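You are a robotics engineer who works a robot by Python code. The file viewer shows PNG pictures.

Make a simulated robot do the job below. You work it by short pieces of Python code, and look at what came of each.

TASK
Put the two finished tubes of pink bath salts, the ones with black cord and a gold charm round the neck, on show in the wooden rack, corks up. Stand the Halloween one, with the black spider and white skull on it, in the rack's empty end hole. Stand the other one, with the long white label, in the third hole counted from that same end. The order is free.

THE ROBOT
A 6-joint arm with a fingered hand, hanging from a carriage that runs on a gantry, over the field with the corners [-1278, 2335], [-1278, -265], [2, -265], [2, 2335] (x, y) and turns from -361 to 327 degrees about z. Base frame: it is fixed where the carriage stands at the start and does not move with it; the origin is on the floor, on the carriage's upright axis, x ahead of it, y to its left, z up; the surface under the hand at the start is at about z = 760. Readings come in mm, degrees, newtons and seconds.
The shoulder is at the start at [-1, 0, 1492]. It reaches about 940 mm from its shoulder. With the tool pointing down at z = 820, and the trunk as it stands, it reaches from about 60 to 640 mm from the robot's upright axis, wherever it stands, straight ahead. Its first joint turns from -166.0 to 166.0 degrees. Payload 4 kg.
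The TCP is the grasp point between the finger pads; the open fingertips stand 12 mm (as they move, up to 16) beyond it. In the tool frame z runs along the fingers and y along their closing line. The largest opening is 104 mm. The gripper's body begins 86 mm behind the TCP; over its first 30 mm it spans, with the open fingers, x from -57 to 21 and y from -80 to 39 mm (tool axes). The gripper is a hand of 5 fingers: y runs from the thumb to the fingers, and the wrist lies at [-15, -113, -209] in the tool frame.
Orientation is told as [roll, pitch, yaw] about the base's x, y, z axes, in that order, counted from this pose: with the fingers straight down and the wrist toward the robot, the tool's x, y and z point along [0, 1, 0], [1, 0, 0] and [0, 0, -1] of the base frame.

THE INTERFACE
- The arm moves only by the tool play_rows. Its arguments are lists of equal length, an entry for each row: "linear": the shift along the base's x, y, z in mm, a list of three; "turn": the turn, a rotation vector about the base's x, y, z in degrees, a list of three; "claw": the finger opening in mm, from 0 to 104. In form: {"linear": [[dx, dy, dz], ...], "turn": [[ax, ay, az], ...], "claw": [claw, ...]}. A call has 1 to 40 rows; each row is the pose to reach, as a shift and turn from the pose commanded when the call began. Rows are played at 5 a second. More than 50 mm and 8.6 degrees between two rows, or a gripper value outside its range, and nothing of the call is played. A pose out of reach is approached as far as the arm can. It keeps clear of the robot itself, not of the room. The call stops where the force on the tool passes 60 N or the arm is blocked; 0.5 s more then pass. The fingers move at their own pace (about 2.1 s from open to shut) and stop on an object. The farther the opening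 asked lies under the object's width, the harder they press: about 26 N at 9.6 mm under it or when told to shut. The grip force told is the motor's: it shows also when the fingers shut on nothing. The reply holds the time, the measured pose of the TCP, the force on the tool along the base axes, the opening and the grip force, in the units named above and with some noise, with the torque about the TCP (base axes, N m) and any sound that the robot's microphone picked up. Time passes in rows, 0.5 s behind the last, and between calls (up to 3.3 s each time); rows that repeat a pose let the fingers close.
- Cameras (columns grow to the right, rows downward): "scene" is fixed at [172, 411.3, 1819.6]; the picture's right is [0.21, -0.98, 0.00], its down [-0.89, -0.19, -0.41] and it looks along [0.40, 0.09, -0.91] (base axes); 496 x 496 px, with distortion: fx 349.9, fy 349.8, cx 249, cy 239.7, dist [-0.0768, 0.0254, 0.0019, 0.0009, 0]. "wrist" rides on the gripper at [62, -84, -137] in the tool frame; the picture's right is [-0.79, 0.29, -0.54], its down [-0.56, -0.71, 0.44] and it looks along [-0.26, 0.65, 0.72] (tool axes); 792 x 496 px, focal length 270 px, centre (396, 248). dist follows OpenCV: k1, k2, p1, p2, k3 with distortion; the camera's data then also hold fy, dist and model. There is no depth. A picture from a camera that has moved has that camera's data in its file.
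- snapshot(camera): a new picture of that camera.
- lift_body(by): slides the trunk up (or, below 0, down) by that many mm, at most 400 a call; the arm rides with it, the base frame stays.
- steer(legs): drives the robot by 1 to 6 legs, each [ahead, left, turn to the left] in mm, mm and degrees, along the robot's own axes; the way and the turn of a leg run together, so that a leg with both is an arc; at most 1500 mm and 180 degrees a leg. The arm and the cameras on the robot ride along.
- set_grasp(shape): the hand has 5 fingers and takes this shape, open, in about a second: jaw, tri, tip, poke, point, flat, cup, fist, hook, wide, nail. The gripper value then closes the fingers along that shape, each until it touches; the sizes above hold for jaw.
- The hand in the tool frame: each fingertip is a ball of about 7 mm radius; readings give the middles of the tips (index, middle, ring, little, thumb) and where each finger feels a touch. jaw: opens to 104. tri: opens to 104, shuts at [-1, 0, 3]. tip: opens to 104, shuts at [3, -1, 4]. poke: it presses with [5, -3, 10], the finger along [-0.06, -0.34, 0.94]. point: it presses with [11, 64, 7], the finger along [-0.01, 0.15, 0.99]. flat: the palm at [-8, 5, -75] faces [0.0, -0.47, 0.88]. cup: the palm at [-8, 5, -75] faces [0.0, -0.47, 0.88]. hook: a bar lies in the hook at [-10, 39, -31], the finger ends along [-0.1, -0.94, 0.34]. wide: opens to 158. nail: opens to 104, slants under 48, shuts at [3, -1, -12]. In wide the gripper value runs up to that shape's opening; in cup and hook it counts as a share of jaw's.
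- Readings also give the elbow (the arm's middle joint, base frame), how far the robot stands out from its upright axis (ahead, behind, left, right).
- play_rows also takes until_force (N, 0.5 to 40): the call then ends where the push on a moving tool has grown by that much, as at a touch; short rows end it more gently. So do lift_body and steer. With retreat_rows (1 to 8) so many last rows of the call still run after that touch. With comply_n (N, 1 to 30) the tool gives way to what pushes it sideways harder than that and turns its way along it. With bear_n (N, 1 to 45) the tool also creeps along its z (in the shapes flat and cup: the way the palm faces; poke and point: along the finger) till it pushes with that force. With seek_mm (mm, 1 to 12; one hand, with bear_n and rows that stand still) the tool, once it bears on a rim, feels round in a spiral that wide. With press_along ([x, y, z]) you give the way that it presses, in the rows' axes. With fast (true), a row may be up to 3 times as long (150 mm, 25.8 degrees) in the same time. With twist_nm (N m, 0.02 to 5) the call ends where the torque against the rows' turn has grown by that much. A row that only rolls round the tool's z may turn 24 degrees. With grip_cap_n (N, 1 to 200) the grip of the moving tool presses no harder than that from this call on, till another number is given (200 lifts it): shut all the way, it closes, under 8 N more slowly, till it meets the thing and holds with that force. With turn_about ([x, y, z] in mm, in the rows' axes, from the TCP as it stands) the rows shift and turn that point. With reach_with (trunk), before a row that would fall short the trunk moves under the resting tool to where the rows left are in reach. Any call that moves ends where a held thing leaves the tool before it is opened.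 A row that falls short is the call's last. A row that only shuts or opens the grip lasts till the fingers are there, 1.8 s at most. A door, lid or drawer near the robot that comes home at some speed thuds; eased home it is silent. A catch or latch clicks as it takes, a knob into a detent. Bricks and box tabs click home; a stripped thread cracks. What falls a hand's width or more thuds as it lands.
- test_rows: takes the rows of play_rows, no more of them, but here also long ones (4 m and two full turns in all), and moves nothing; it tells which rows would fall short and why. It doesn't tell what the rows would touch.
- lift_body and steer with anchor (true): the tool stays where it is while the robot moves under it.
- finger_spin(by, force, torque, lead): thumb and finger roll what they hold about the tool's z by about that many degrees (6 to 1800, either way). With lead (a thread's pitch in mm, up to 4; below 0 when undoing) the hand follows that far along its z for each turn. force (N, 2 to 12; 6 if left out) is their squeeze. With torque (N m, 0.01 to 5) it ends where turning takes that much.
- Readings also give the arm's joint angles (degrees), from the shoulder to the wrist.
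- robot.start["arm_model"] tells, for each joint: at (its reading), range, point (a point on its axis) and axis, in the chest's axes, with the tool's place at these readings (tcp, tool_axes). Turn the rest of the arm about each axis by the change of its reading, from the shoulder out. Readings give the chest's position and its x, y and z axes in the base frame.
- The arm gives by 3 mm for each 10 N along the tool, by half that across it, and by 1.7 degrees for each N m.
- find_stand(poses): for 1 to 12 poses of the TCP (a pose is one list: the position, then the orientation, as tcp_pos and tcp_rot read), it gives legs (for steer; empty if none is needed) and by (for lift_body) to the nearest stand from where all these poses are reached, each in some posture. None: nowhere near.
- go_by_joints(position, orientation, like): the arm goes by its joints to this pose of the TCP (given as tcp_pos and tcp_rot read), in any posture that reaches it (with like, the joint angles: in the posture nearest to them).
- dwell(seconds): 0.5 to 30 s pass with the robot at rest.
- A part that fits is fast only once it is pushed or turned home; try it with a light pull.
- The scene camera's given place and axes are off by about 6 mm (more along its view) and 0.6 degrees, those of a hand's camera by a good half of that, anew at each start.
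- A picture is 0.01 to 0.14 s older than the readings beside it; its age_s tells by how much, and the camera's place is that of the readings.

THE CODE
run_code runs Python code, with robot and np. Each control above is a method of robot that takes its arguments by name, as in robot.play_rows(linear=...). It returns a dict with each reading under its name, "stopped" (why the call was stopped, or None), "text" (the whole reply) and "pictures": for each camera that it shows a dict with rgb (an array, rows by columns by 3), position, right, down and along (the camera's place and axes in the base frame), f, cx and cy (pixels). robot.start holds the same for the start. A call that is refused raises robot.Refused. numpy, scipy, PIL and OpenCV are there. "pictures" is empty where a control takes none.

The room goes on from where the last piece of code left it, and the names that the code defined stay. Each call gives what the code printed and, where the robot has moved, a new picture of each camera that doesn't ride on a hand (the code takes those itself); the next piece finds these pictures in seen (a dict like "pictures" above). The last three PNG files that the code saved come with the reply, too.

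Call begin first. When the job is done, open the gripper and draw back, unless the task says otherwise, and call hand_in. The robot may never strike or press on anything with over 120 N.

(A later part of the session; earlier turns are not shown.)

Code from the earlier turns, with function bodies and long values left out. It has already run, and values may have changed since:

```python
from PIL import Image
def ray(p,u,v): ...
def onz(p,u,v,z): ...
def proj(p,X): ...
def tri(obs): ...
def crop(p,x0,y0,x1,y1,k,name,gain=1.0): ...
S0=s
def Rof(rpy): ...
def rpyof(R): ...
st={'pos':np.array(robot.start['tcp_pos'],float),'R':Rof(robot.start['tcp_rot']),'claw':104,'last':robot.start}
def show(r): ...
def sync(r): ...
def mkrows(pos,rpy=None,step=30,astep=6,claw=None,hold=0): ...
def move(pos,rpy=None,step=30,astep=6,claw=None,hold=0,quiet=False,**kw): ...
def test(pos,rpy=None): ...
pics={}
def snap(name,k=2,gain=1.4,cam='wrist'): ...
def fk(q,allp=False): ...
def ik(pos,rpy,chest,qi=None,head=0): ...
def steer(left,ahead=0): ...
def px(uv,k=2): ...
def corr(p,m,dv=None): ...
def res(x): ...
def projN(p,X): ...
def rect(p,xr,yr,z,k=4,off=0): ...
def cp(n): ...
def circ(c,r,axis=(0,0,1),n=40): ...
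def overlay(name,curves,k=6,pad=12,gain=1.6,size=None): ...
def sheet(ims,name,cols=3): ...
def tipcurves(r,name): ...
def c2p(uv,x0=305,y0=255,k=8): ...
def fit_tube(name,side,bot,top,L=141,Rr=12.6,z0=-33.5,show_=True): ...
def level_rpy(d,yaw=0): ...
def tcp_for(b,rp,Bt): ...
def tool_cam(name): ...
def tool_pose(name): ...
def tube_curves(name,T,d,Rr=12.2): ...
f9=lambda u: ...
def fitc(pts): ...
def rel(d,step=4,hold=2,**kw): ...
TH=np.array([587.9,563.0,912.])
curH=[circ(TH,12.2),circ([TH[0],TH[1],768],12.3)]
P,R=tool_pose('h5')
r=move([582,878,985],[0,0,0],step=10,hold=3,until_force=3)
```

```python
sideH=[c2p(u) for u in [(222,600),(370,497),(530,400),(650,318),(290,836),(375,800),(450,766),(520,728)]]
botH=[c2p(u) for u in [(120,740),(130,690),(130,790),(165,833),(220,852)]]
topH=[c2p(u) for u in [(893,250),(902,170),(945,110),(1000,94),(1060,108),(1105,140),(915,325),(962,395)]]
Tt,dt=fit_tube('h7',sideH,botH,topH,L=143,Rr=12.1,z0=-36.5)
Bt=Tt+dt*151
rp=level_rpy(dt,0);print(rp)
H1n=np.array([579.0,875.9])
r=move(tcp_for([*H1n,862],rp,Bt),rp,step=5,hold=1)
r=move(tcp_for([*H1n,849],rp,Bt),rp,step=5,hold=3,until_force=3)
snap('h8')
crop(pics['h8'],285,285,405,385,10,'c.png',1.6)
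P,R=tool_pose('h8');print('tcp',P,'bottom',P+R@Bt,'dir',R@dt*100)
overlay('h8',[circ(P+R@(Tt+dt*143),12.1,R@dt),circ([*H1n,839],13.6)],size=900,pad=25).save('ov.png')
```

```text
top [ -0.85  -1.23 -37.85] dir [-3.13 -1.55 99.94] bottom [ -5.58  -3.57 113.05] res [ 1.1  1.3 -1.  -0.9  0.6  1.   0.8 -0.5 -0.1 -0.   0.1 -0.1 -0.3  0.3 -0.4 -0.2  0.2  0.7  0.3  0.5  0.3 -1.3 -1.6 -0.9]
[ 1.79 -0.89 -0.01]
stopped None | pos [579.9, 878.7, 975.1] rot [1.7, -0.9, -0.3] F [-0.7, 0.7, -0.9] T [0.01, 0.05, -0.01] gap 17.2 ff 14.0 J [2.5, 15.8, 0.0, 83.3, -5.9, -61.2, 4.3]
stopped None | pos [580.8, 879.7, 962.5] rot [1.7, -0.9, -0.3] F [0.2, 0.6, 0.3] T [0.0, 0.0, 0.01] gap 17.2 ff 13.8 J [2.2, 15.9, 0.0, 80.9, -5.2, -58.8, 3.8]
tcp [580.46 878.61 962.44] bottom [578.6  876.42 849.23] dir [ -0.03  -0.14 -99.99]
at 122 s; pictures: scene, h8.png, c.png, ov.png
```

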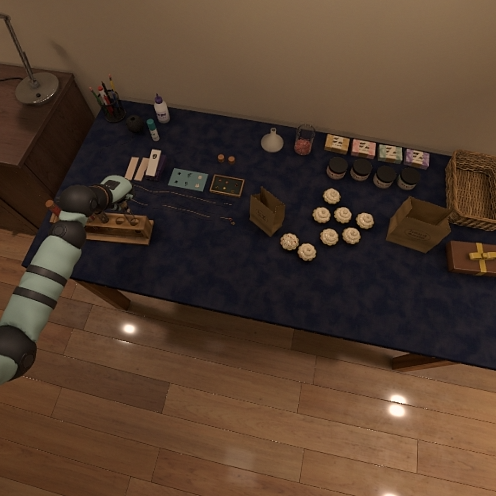

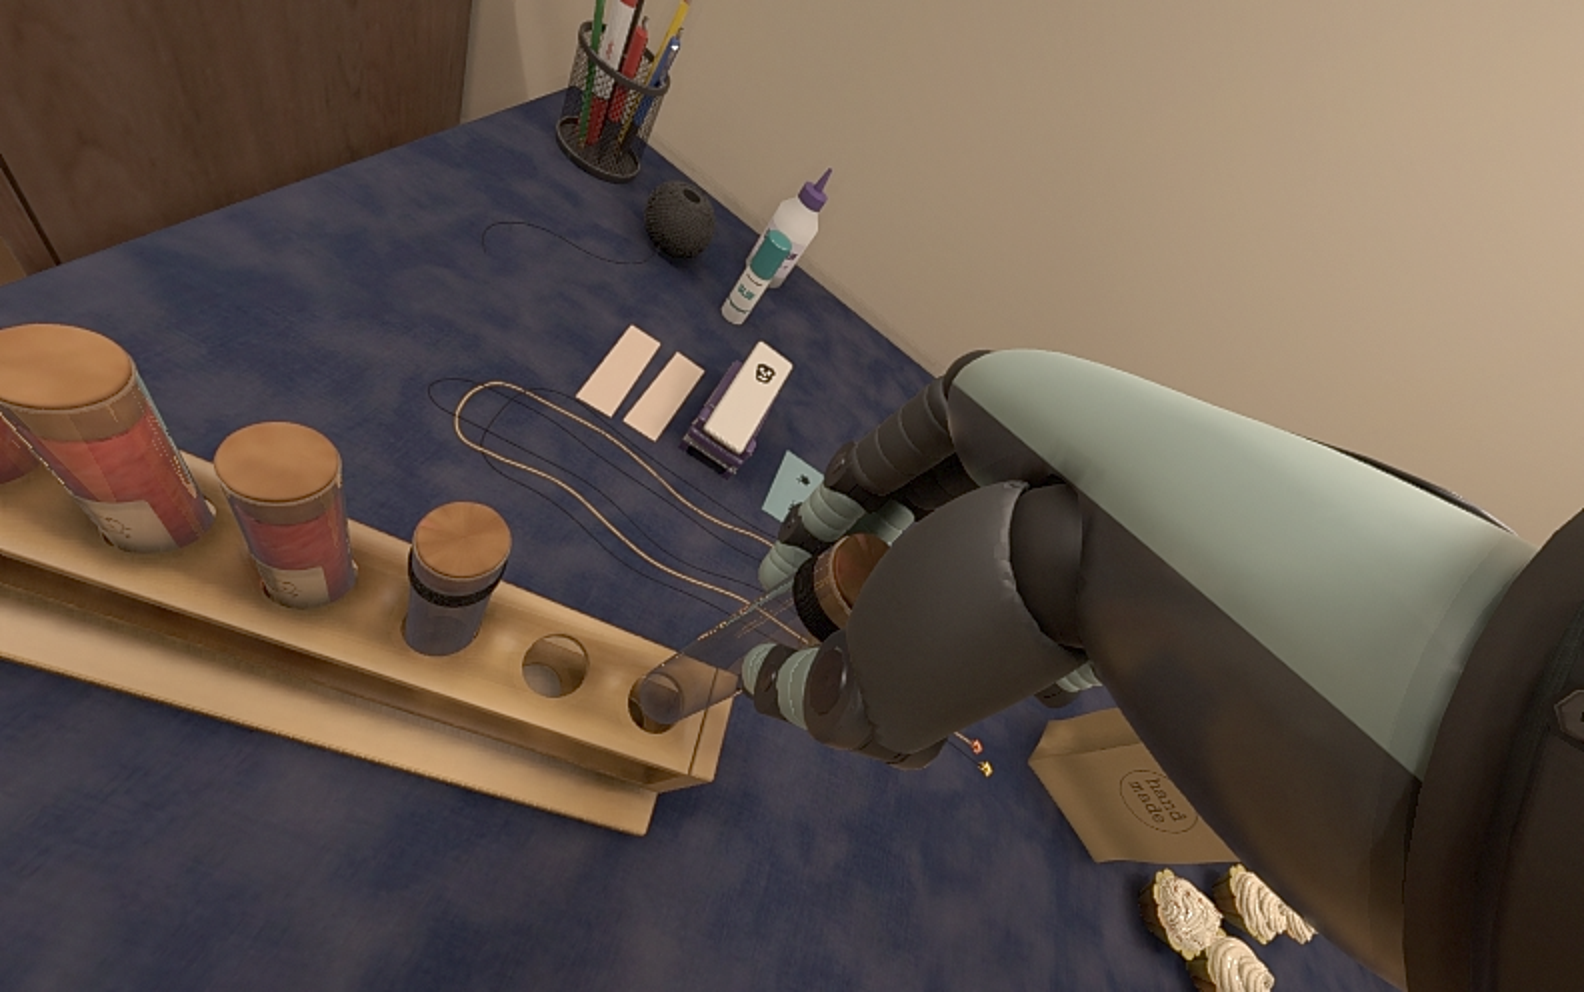

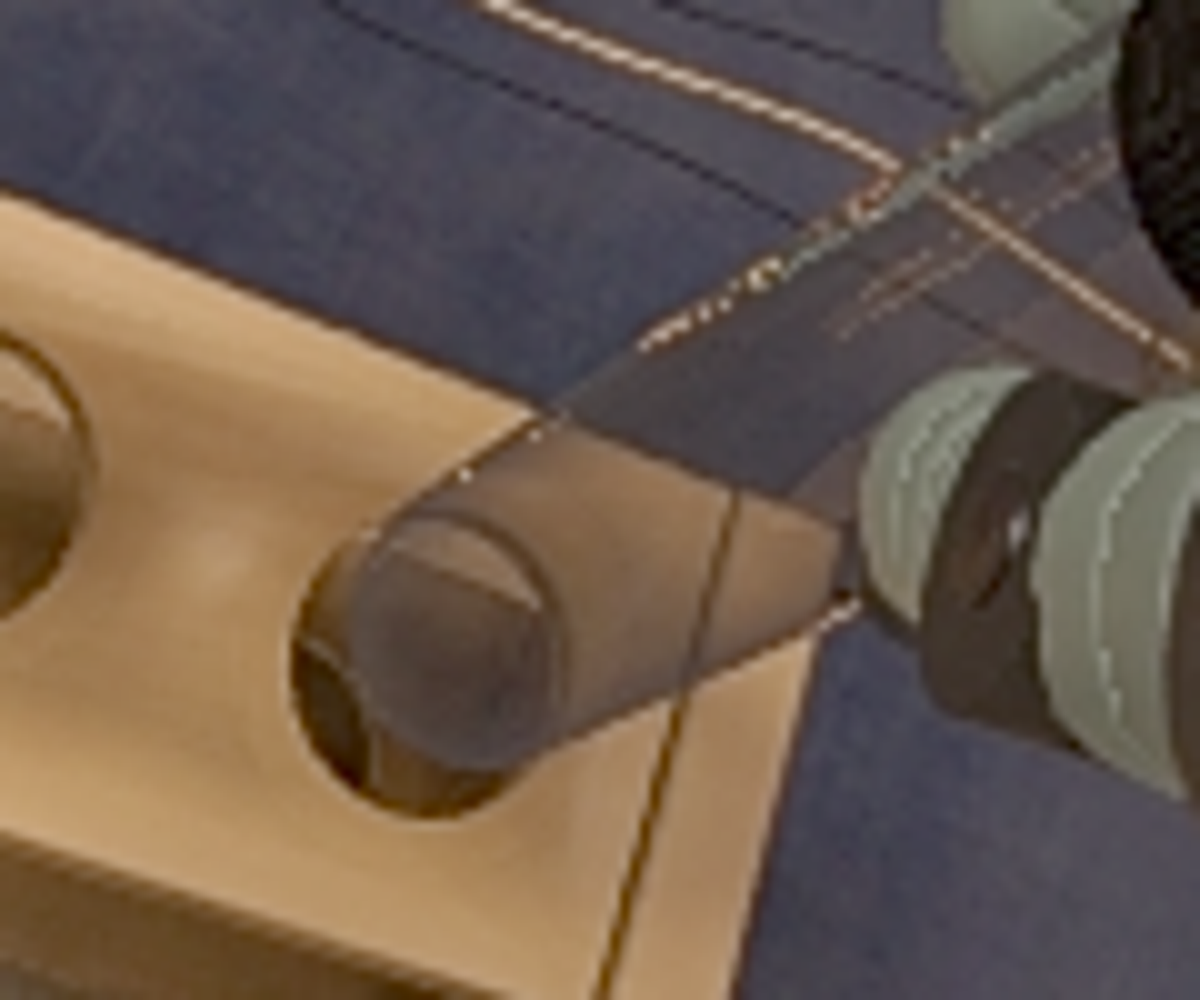

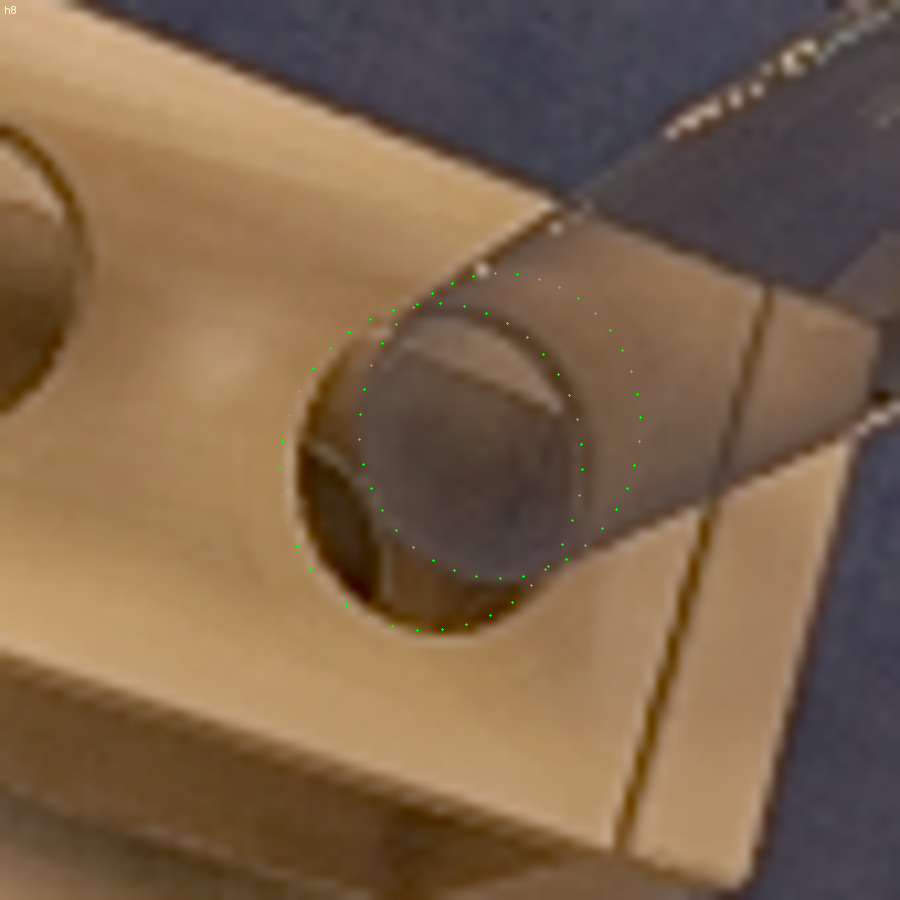

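```python
pts=np.array([onz(cp('h8'),*f9(u),839) for u in [(291,670),(308,590),(350,535),(430,508),(500,528),(550,585),(570,660),(520,775),(430,819),(360,795),(310,740)]])
hc=fitc(pts);b=P+R@Bt;d=hc[:2]-b[:2];print(hc,d)
d=np.clip(d,-2,2)
rel([d[0],d[1],-3],hold=2)
r=rel([0,0,-24],step=3,until_force=2.5)
snap('h9')
crop(pics['h9'],285,265,425,385,9,'c.png',1.6)
P,R=tool_pose('h9');print('tcp',P,'bottom',P+R@Bt,'dir',R@dt*100)
```

```text
[579.47 874.83  13.46] [ 0.86 -1.59]
stopped None | pos [582.2, 878.1, 959.4] rot [1.7, -0.9, -0.3] F [-1.0, -0.4, -0.6] T [-0.02, 0.01, 0.01] gap 17.2 ff 14.0 J [2.4, 16.0, 0.0, 80.3, -5.4, -58.3, 3.7]
stopped None | pos [581.1, 877.7, 935.0] rot [1.7, -0.9, -0.3] F [0.3, 0.3, -0.5] T [0.02, -0.02, 0.02] gap 16.9 ff 14.0 J [2.5, 16.0, 0.0, 76.1, -4.9, -54.1, 3.1]
tcp [580.62 876.62 935.64] bottom [578.76 874.43 822.43] dir [  -0.03   -0.15 -100.  ]
at 125 s; pictures: scene, h9.png, c.png
```

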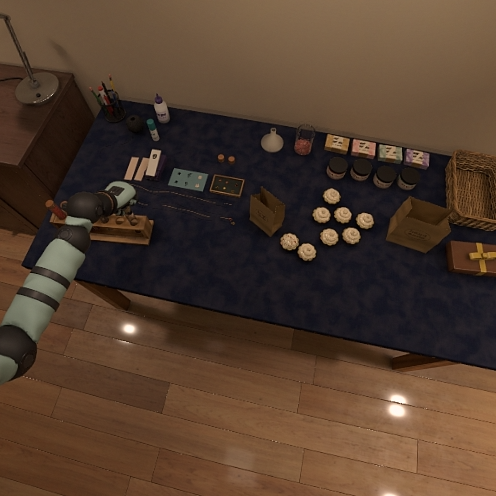

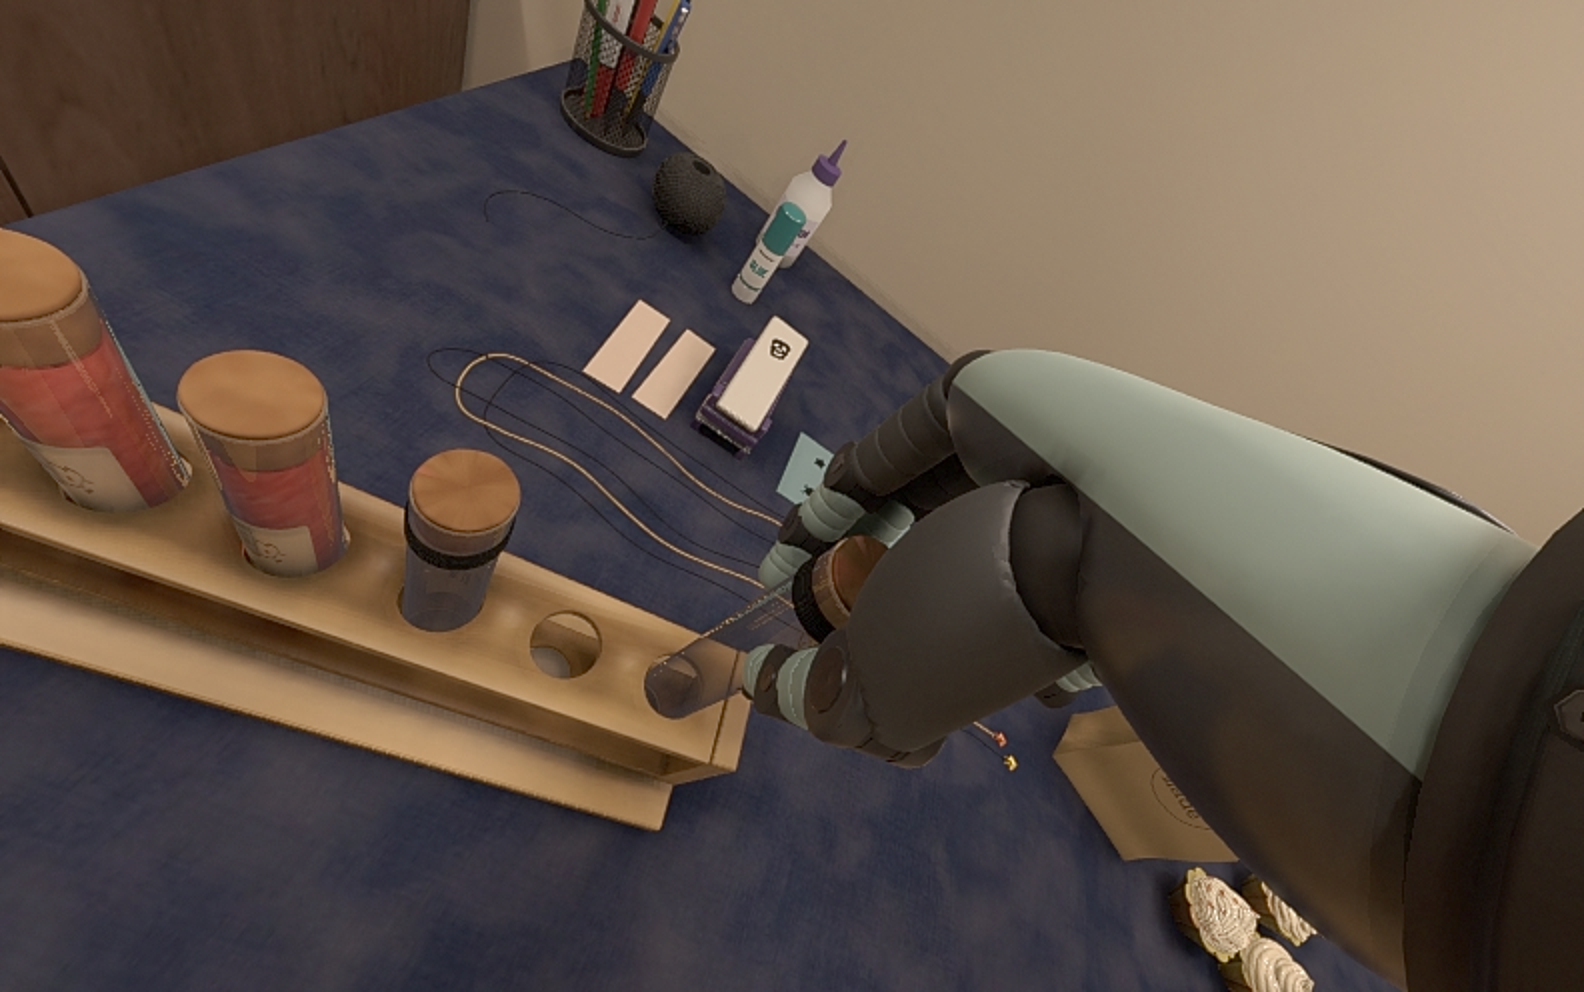

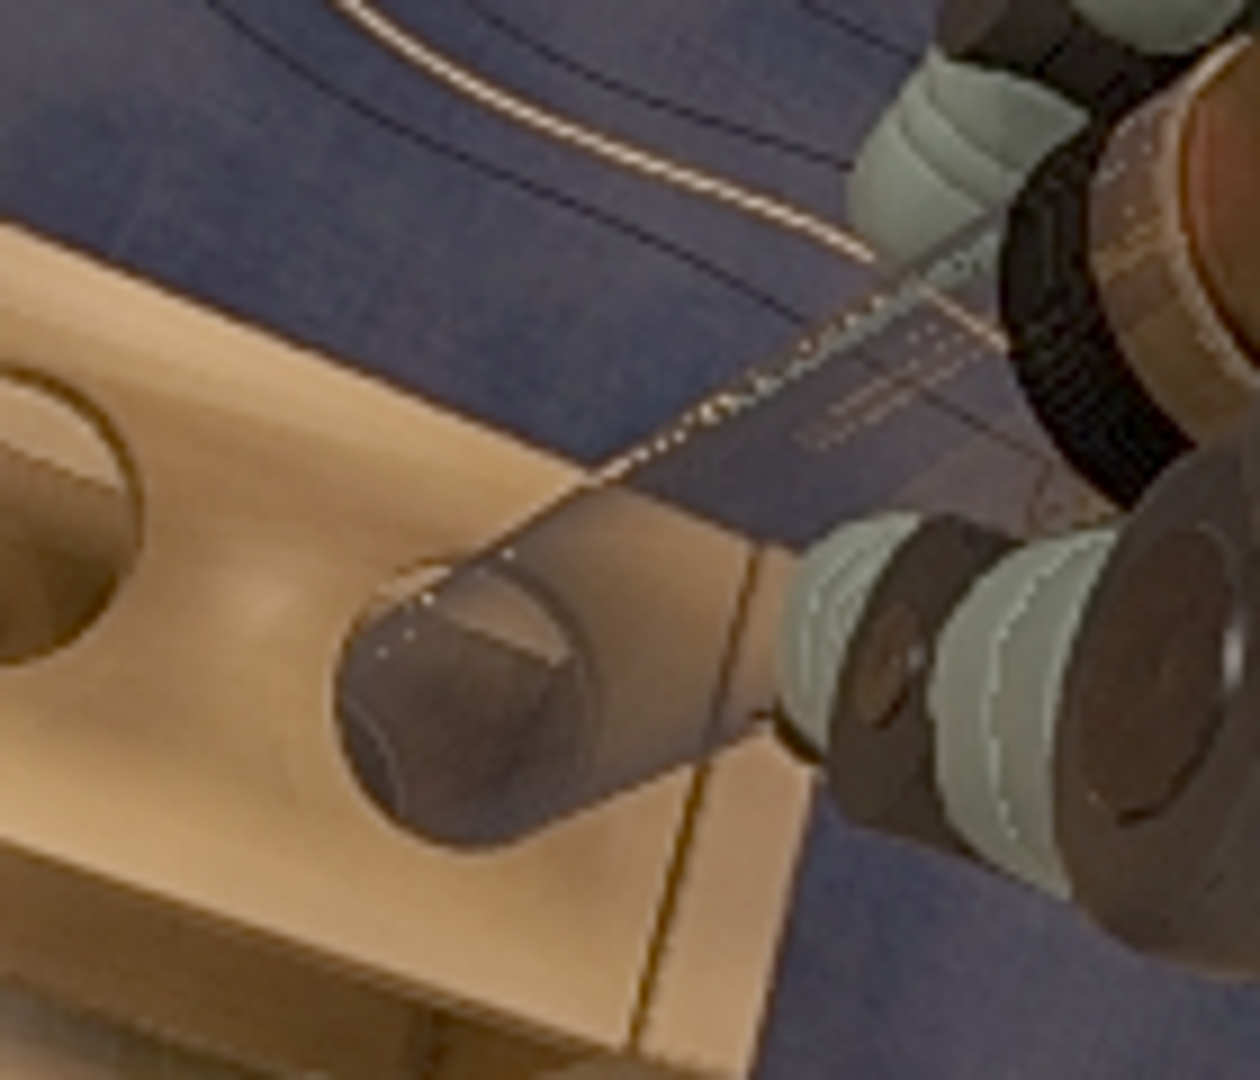

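```python
rel([.7,.8,-2],hold=1)
r=rel([0,0,-32],step=3,until_force=2.5)
if not r['stopped']:
    r=rel([0,0,-22],step=2,until_force=2.5)
snap('h10')
P,R=tool_pose('h10');print('tcp',P,'bottom',P+R@Bt,'top',P+R@Tt)
```

```text
stopped None | pos [581.0, 876.9, 933.7] rot [1.7, -0.9, -0.3] F [0.6, 0.5, -0.5] T [-0.03, 0.0, -0.03] gap 16.9 ff 13.6 J [2.4, 16.2, 0.0, 75.4, -4.8, -53.6, 3.0]
stopped None | pos [581.4, 878.4, 899.8] rot [1.7, -0.9, -0.3] F [0.0, 0.5, -0.1] T [0.0, -0.01, -0.01] gap 16.5 ff 14.1 J [2.2, 16.9, 0.0, 68.5, -4.0, -47.5, 2.3]
!! time_s: 130.5
tcp_pos: [581.2, 877.6, 886.7]
tcp_rot: [1.7, -0.9, -0.3]
contact_force: [-0.6, 0.2, 0.8]
torque: [0.05, -0.02, -0.01]
finger_gap: 16.0
finger_force: 13.7
shape: tri
fingertips: [[7.4, 14.5, 3.9], [-10.5, 14.8, 2.6], [-27.3, -4.1, -65.8], [-43.1, -7.0, -71.1], [-0.8, -18.5, 2.5]]
touch: [[4.0, 10.2, 3.4], [-7.3, 11.2, 3.0], -, -, [-0.7, -12.7, 2.3]]
joint angles: [2.2, 17.5, 0.0, 65.3, -3.8, -44.9, 2.0]
elbow: [147.4, 866.3, 1169.8]
joints allow a turn about the tool's z of: [60.0, -50.0]
trunk travel left (down, up): [-549.0, 49.0]
robot x, y, heading: [-2.5, 870.6, -0.1]
stands out: [637.0, 94.0, 118.0, 94.0]
chest position: [-0.8, 871.8, 1518.6]
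chest axes: [[1.0, -0.0042, 0.0], [0.0042, 1.0, 0.0], [0.0, 0.0, 1.0]]
stopped in row 9: the force on the tool changed by as much as was asked; the commanded pose now lies on the row's line, as far along as the tool got
stopped stopped in row 9: the force on the tool changed by as much as was asked; the commanded pose now lies on the row's line, as far along as the tool got | pos [581.2, 877.6, 886.7] rot [1.7, -0.9, -0.3] F [-0.6, 0.2, 0.8] T [0.05, -0.02, -0.01] gap 16.0 ff 13.7 J [2.2, 17.5, 0.0, 65.3, -3.8, -44.9, 2.0]
tcp [581.09 878.35 887.92] bottom [579.33 876.35 774.71] top [579.24 876.31 925.7 ]
at 130 s; pictures: scene, h10.png
```

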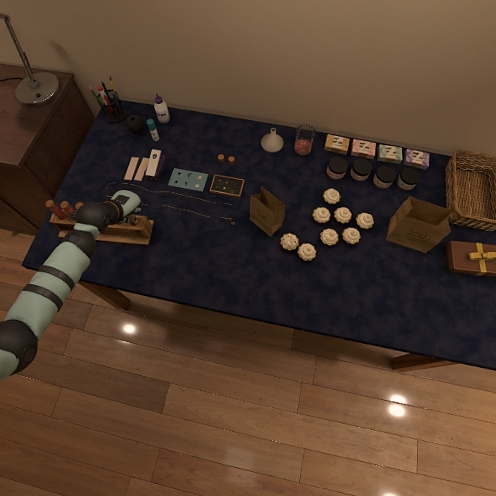

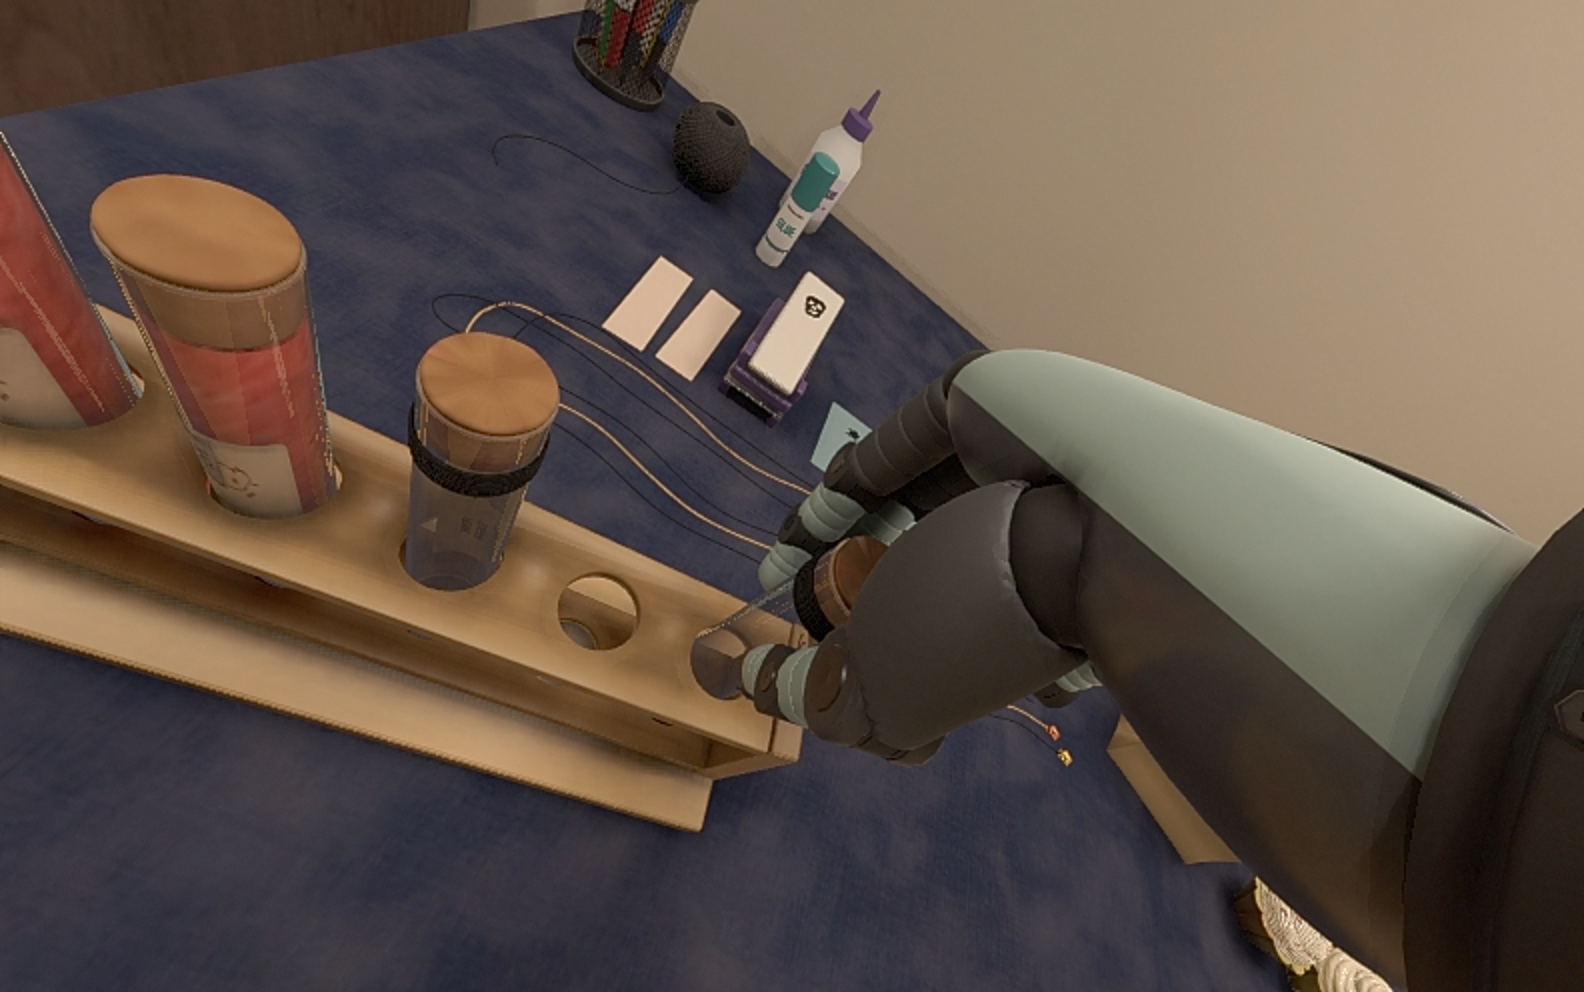

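```python
r=move(st['pos'],claw=30,hold=3)
r=move(st['pos'],claw=46,hold=3)
r=rel([0,0,85],step=8,until_force=4)
r=move([560,860,990],[0,0,0],step=15,claw=104,hold=6)
snap('f1')
r=move([500,760,980],[0,0,25],step=20,hold=3)
snap('f2')
r=move([470,880,990],[0,-15,10],step=20,hold=3)
snap('f3')
```

```text
stopped None | pos [581.0, 874.6, 887.2] rot [1.7, -0.9, -0.3] F [0.3, 0.2, 0.0] T [0.0, -0.01, -0.01] gap 28.6 ff 0.0 J [2.3, 17.6, 0.0, 65.3, -3.9, -44.9, 2.0]
stopped None | pos [581.0, 874.6, 887.2] rot [1.7, -0.9, -0.3] F [0.4, 0.0, 0.0] T [0.01, 0.03, 0.02] gap 42.9 ff 0.0 J [2.3, 17.6, 0.0, 65.3, -3.9, -44.9, 2.0]
stopped None | pos [581.4, 875.9, 972.1] rot [1.7, -0.9, -0.3] F [-0.7, 0.2, 0.6] T [-0.01, 0.02, 0.03] gap 42.9 ff 0.1 J [2.8, 16.0, 0.0, 82.5, -6.2, -60.6, 4.3]
stopped None | pos [560.4, 858.9, 990.6] rot [0.0, 0.0, 0.1] F [-0.4, -0.1, 0.7] T [0.01, 0.01, -0.02] gap 101.1 ff 0.0 J [4.7, 13.6, 0.0, 89.7, -7.5, -66.2, 2.8]
stopped None | pos [499.8, 759.2, 980.4] rot [0.3, 0.0, 25.2] F [-0.5, -0.5, -0.4] T [-0.01, -0.01, -0.02] gap 101.1 ff 0.0 J [32.8, 19.7, 0.0, 80.7, -71.9, -57.3, 16.7]
stopped None | pos [469.9, 878.6, 989.5] rot [0.0, -14.9, 10.1] F [-0.3, -0.4, -0.6] T [0.0, 0.0, 0.02] gap 101.1 ff 0.1 J [13.0, -6.3, 0.0, 106.9, -27.7, -47.7, 6.2]
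at 144 s; pictures: scene, f1.png, f2.png, f3.png
```

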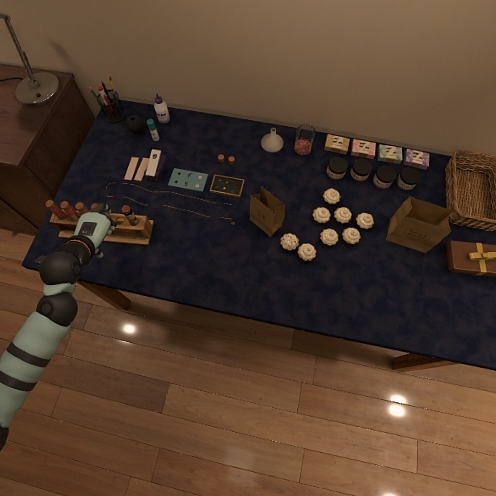

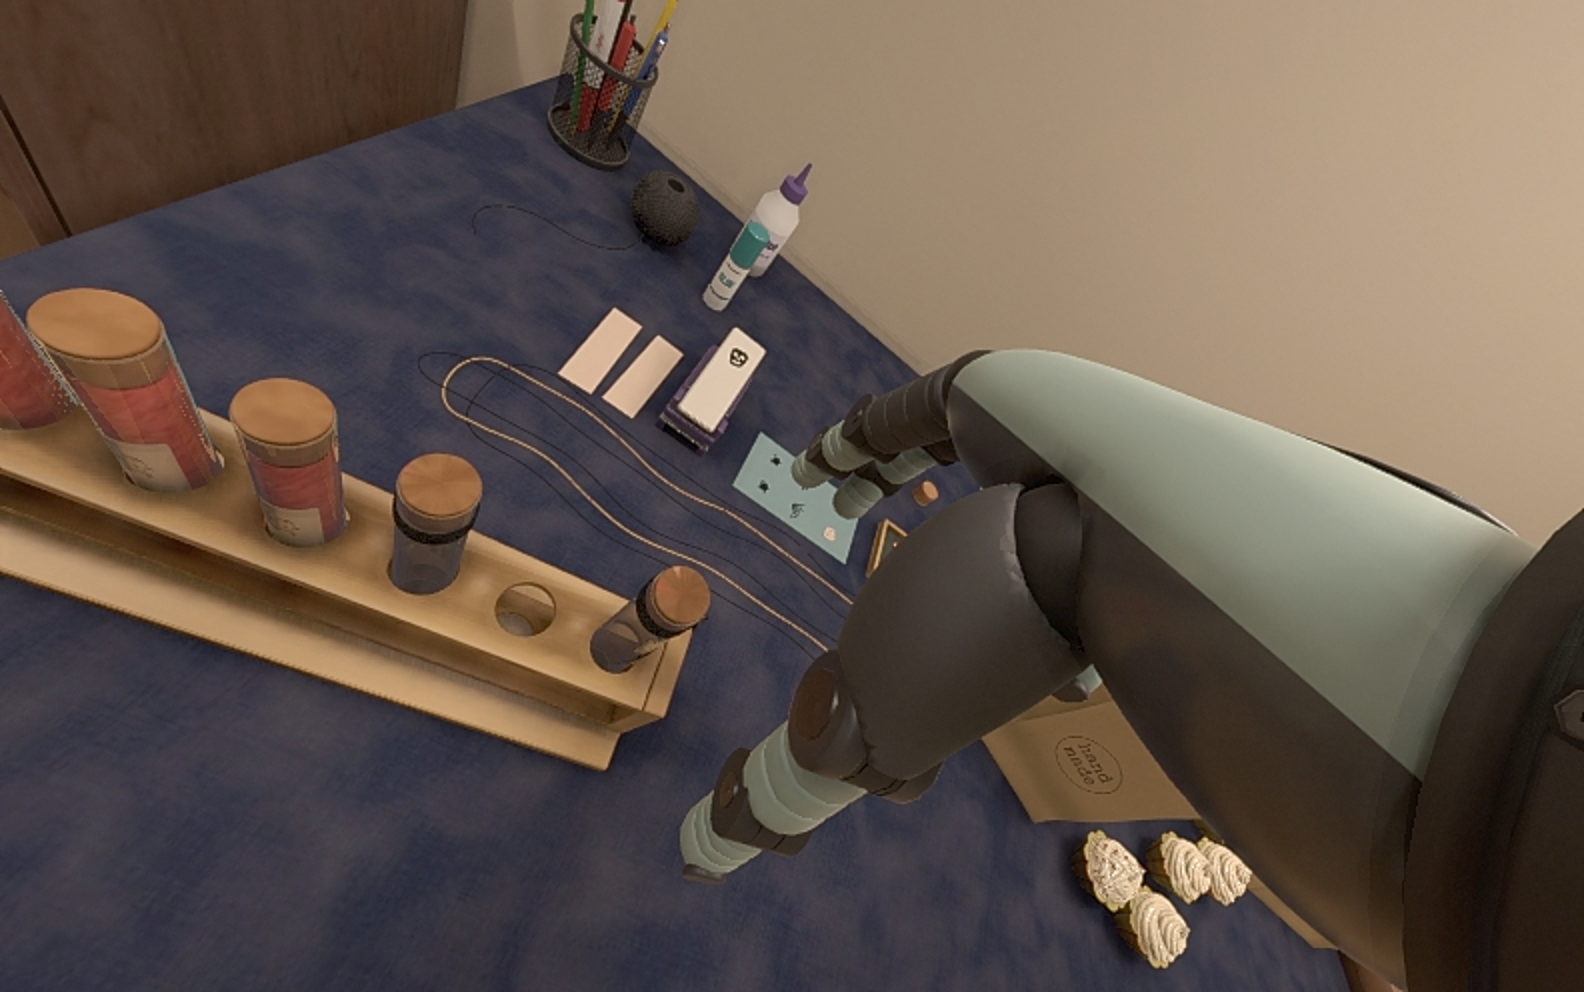

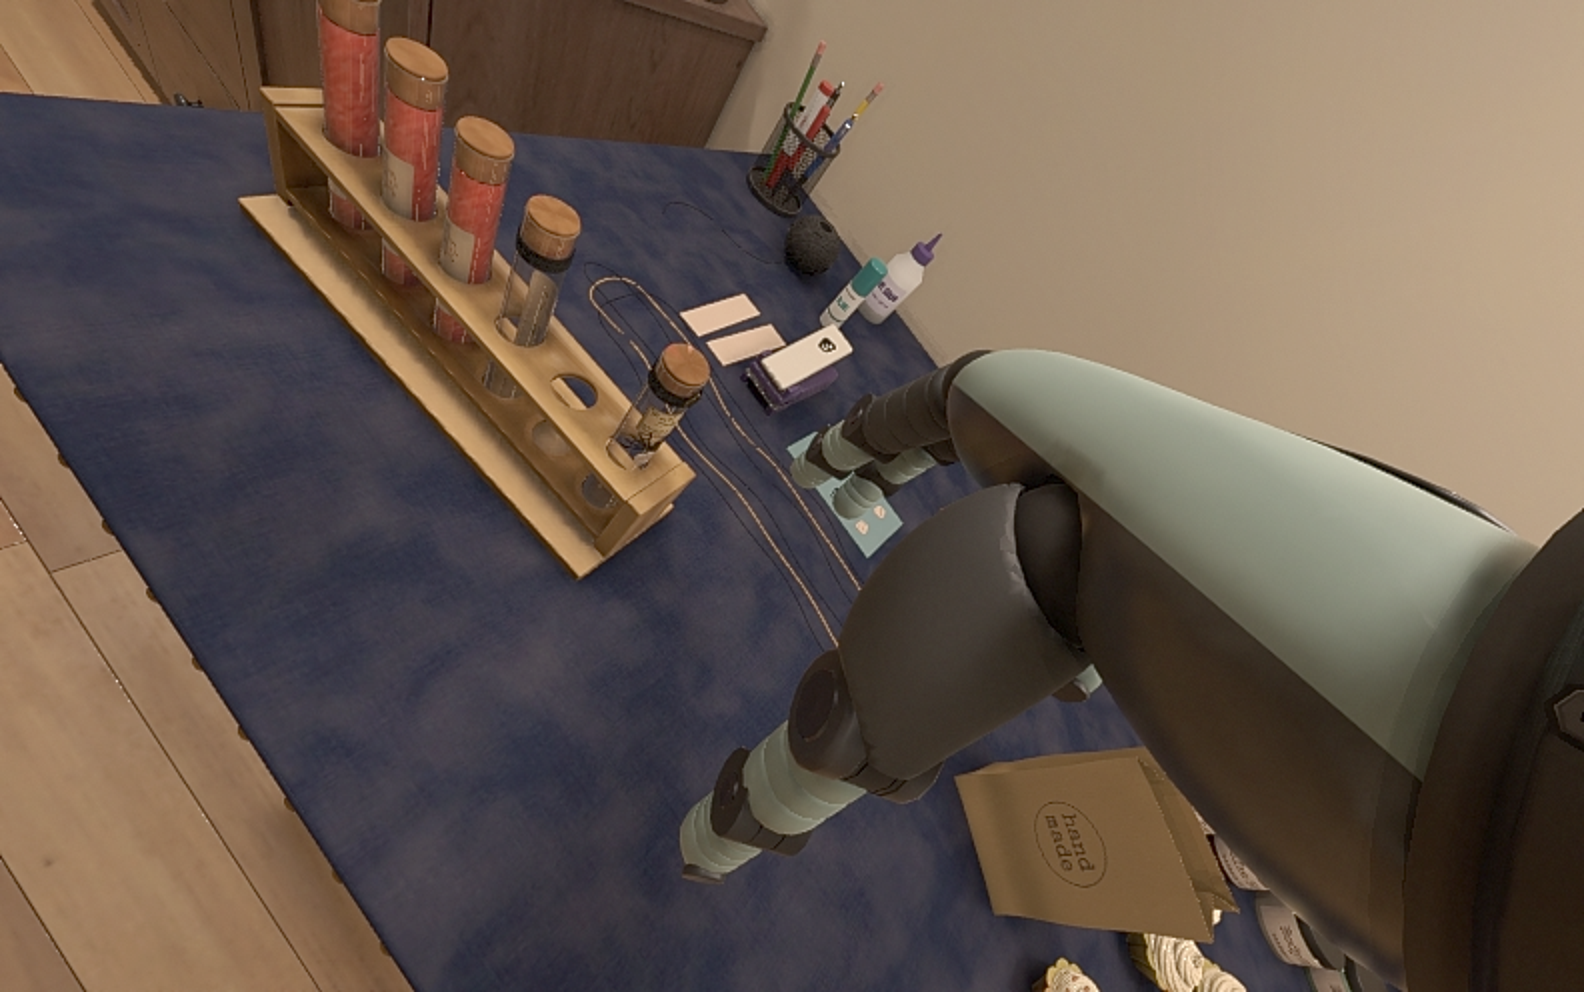

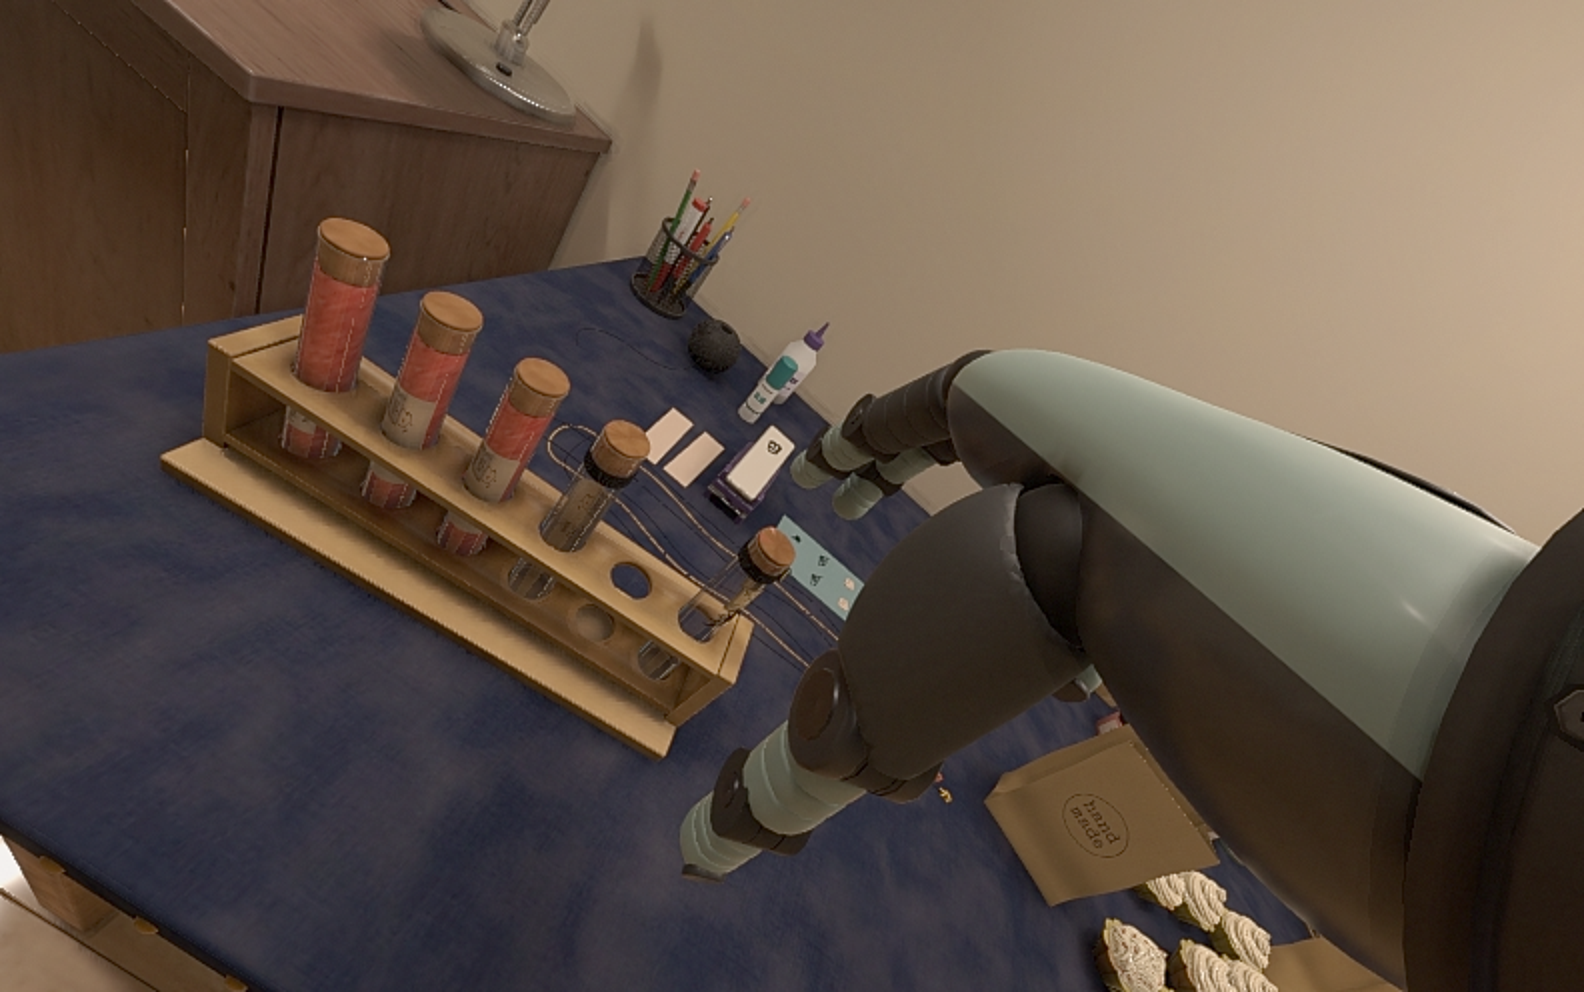

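```python
for n,o in {'halloween':[('f1',(683,596)),('f2',(685,365)),('f3',(774,549))],'label':[('f1',(440,484)),('f2',(553,215)),('f3',(627,440))],'neighbour':[('f1',(283,410)),('f2',(485,138)),('f3',(543,379))]}.items():
    print(n,tri([(cp(v),*px(uv)) for v,uv in o]))
r=move([470,880,1020],[0,0,0],step=20)
r=robot.steer(legs=[[-250,200,0]]);sync(r);show(r)
robot.dwell(seconds=2)
p=robot.snapshot(camera='scene')['pictures']['scene']
a=Image.fromarray(S0['rgb']).crop((0,60,496,320)).resize((1488,780),Image.BICUBIC)
b=Image.fromarray(p['rgb']).crop((0,60,496,320)).resize((1488,780),Image.BICUBIC)
sheet([a,b],'cmp.png',1)
```

```text
halloween (array([582.  , 875.48, 919.82]), [0.9, 1.1, 1.4])
label (array([569.52, 971.07, 920.32]), [0.2, 0.7, 0.9])
neighbour (array([ 563.91, 1019.86,  919.7 ]), [0.6, 0.6, 1.0])
stopped None | pos [470.4, 878.1, 1019.9] rot [0.2, -0.1, 0.1] F [-0.6, -1.2, 0.0] T [0.05, 0.02, -0.01] gap 101.1 ff 0.0 J [2.7, 0.8, 0.0, 111.0, -7.5, -74.7, 4.7]
stopped None | pos [222.6, 1079.7, 1020.5] rot [0.0, -0.1, 0.5] F [0.3, 0.5, 0.5] T [0.01, -0.01, 0.03] gap 101.1 ff 0.1 J [2.7, 0.8, 0.0, 111.0, -7.5, -74.6, 4.7]
at 149 s; pictures: scene, cmp.png
```

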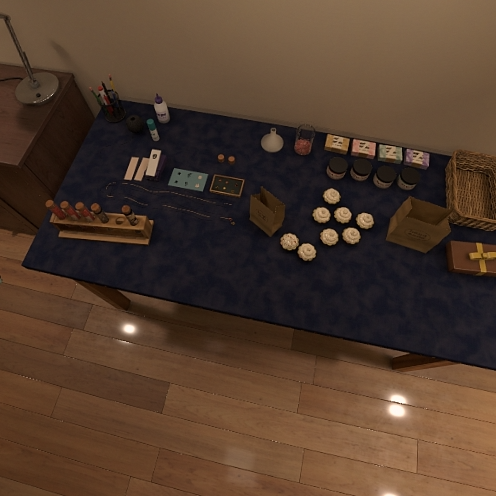

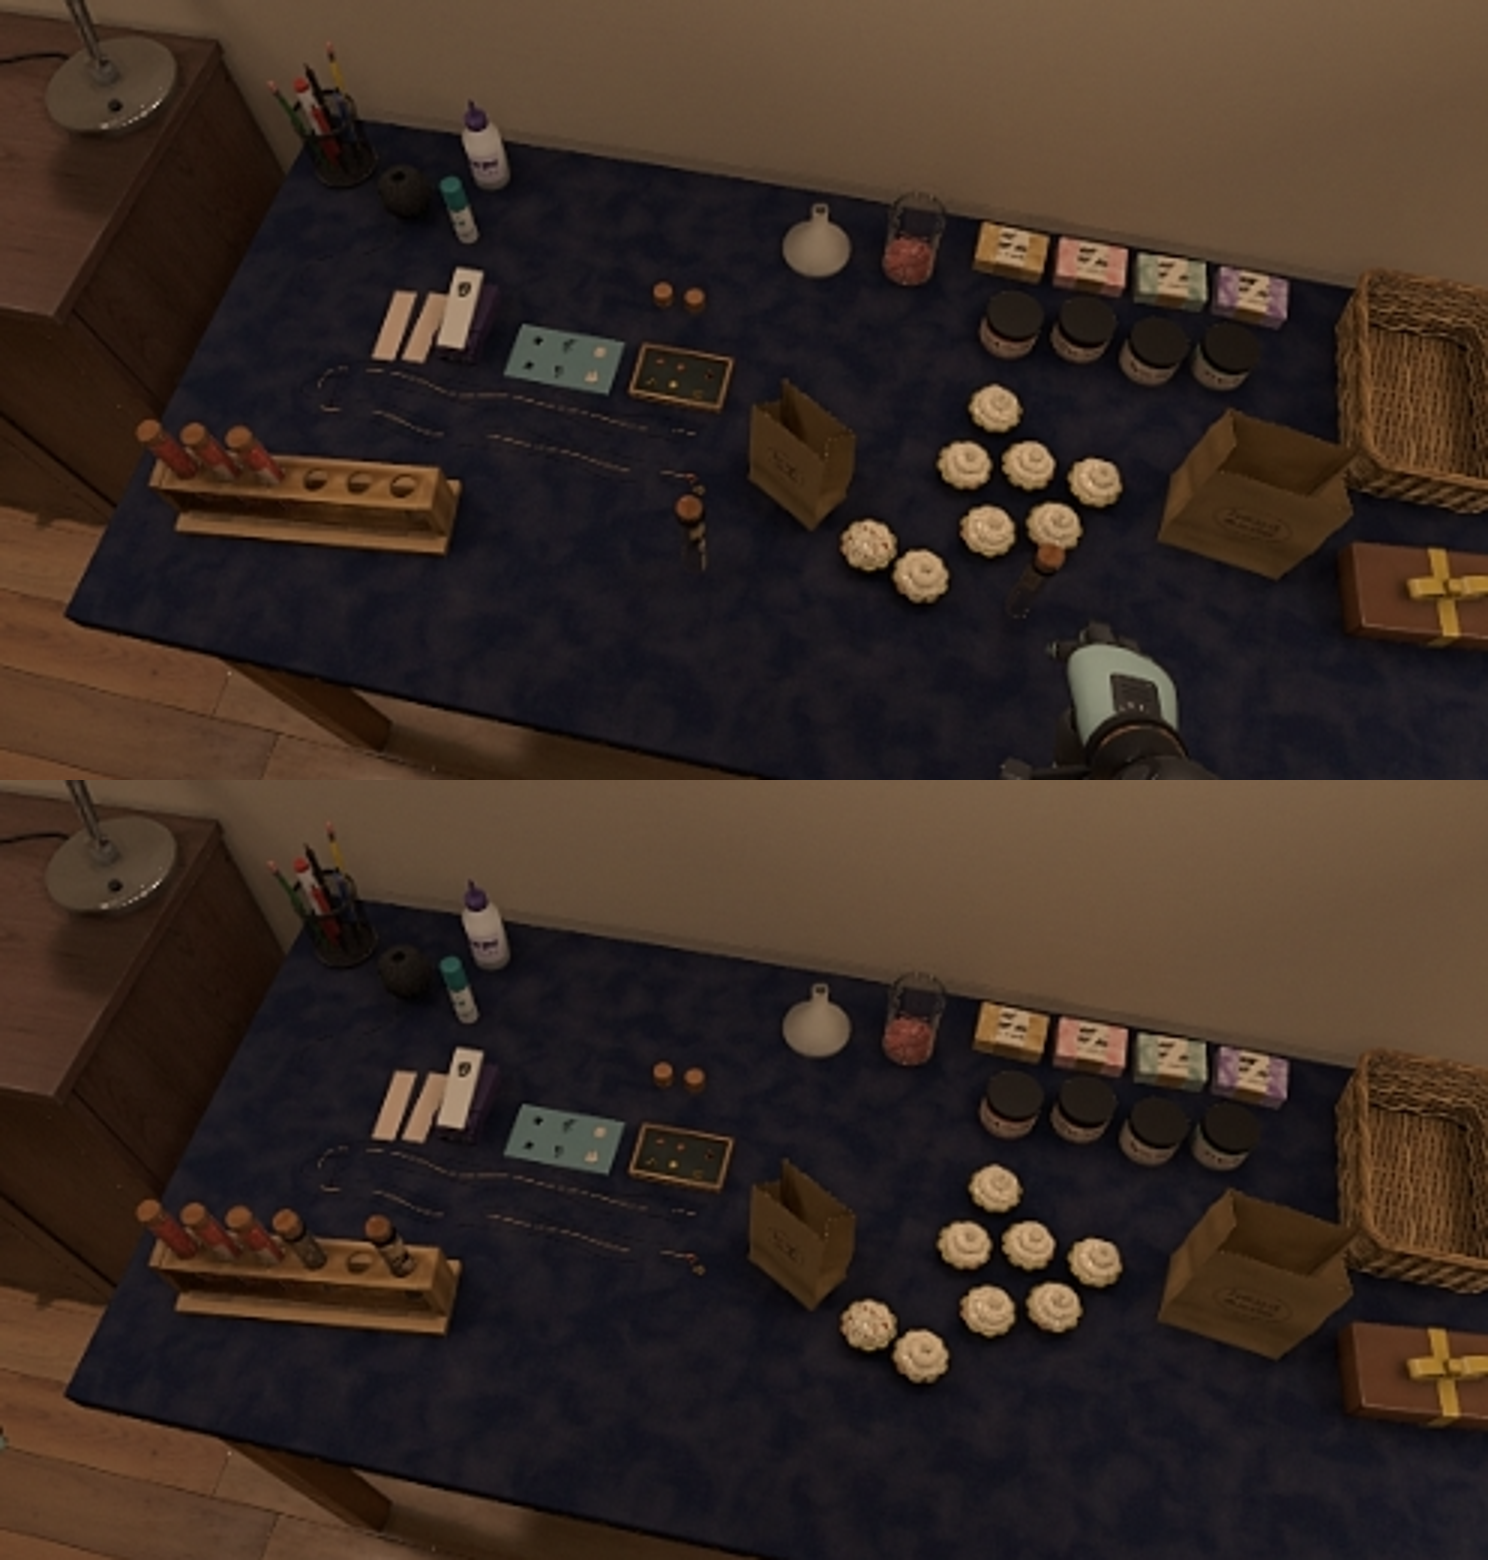

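Request:
hand_in()

```text
Handed in.
```

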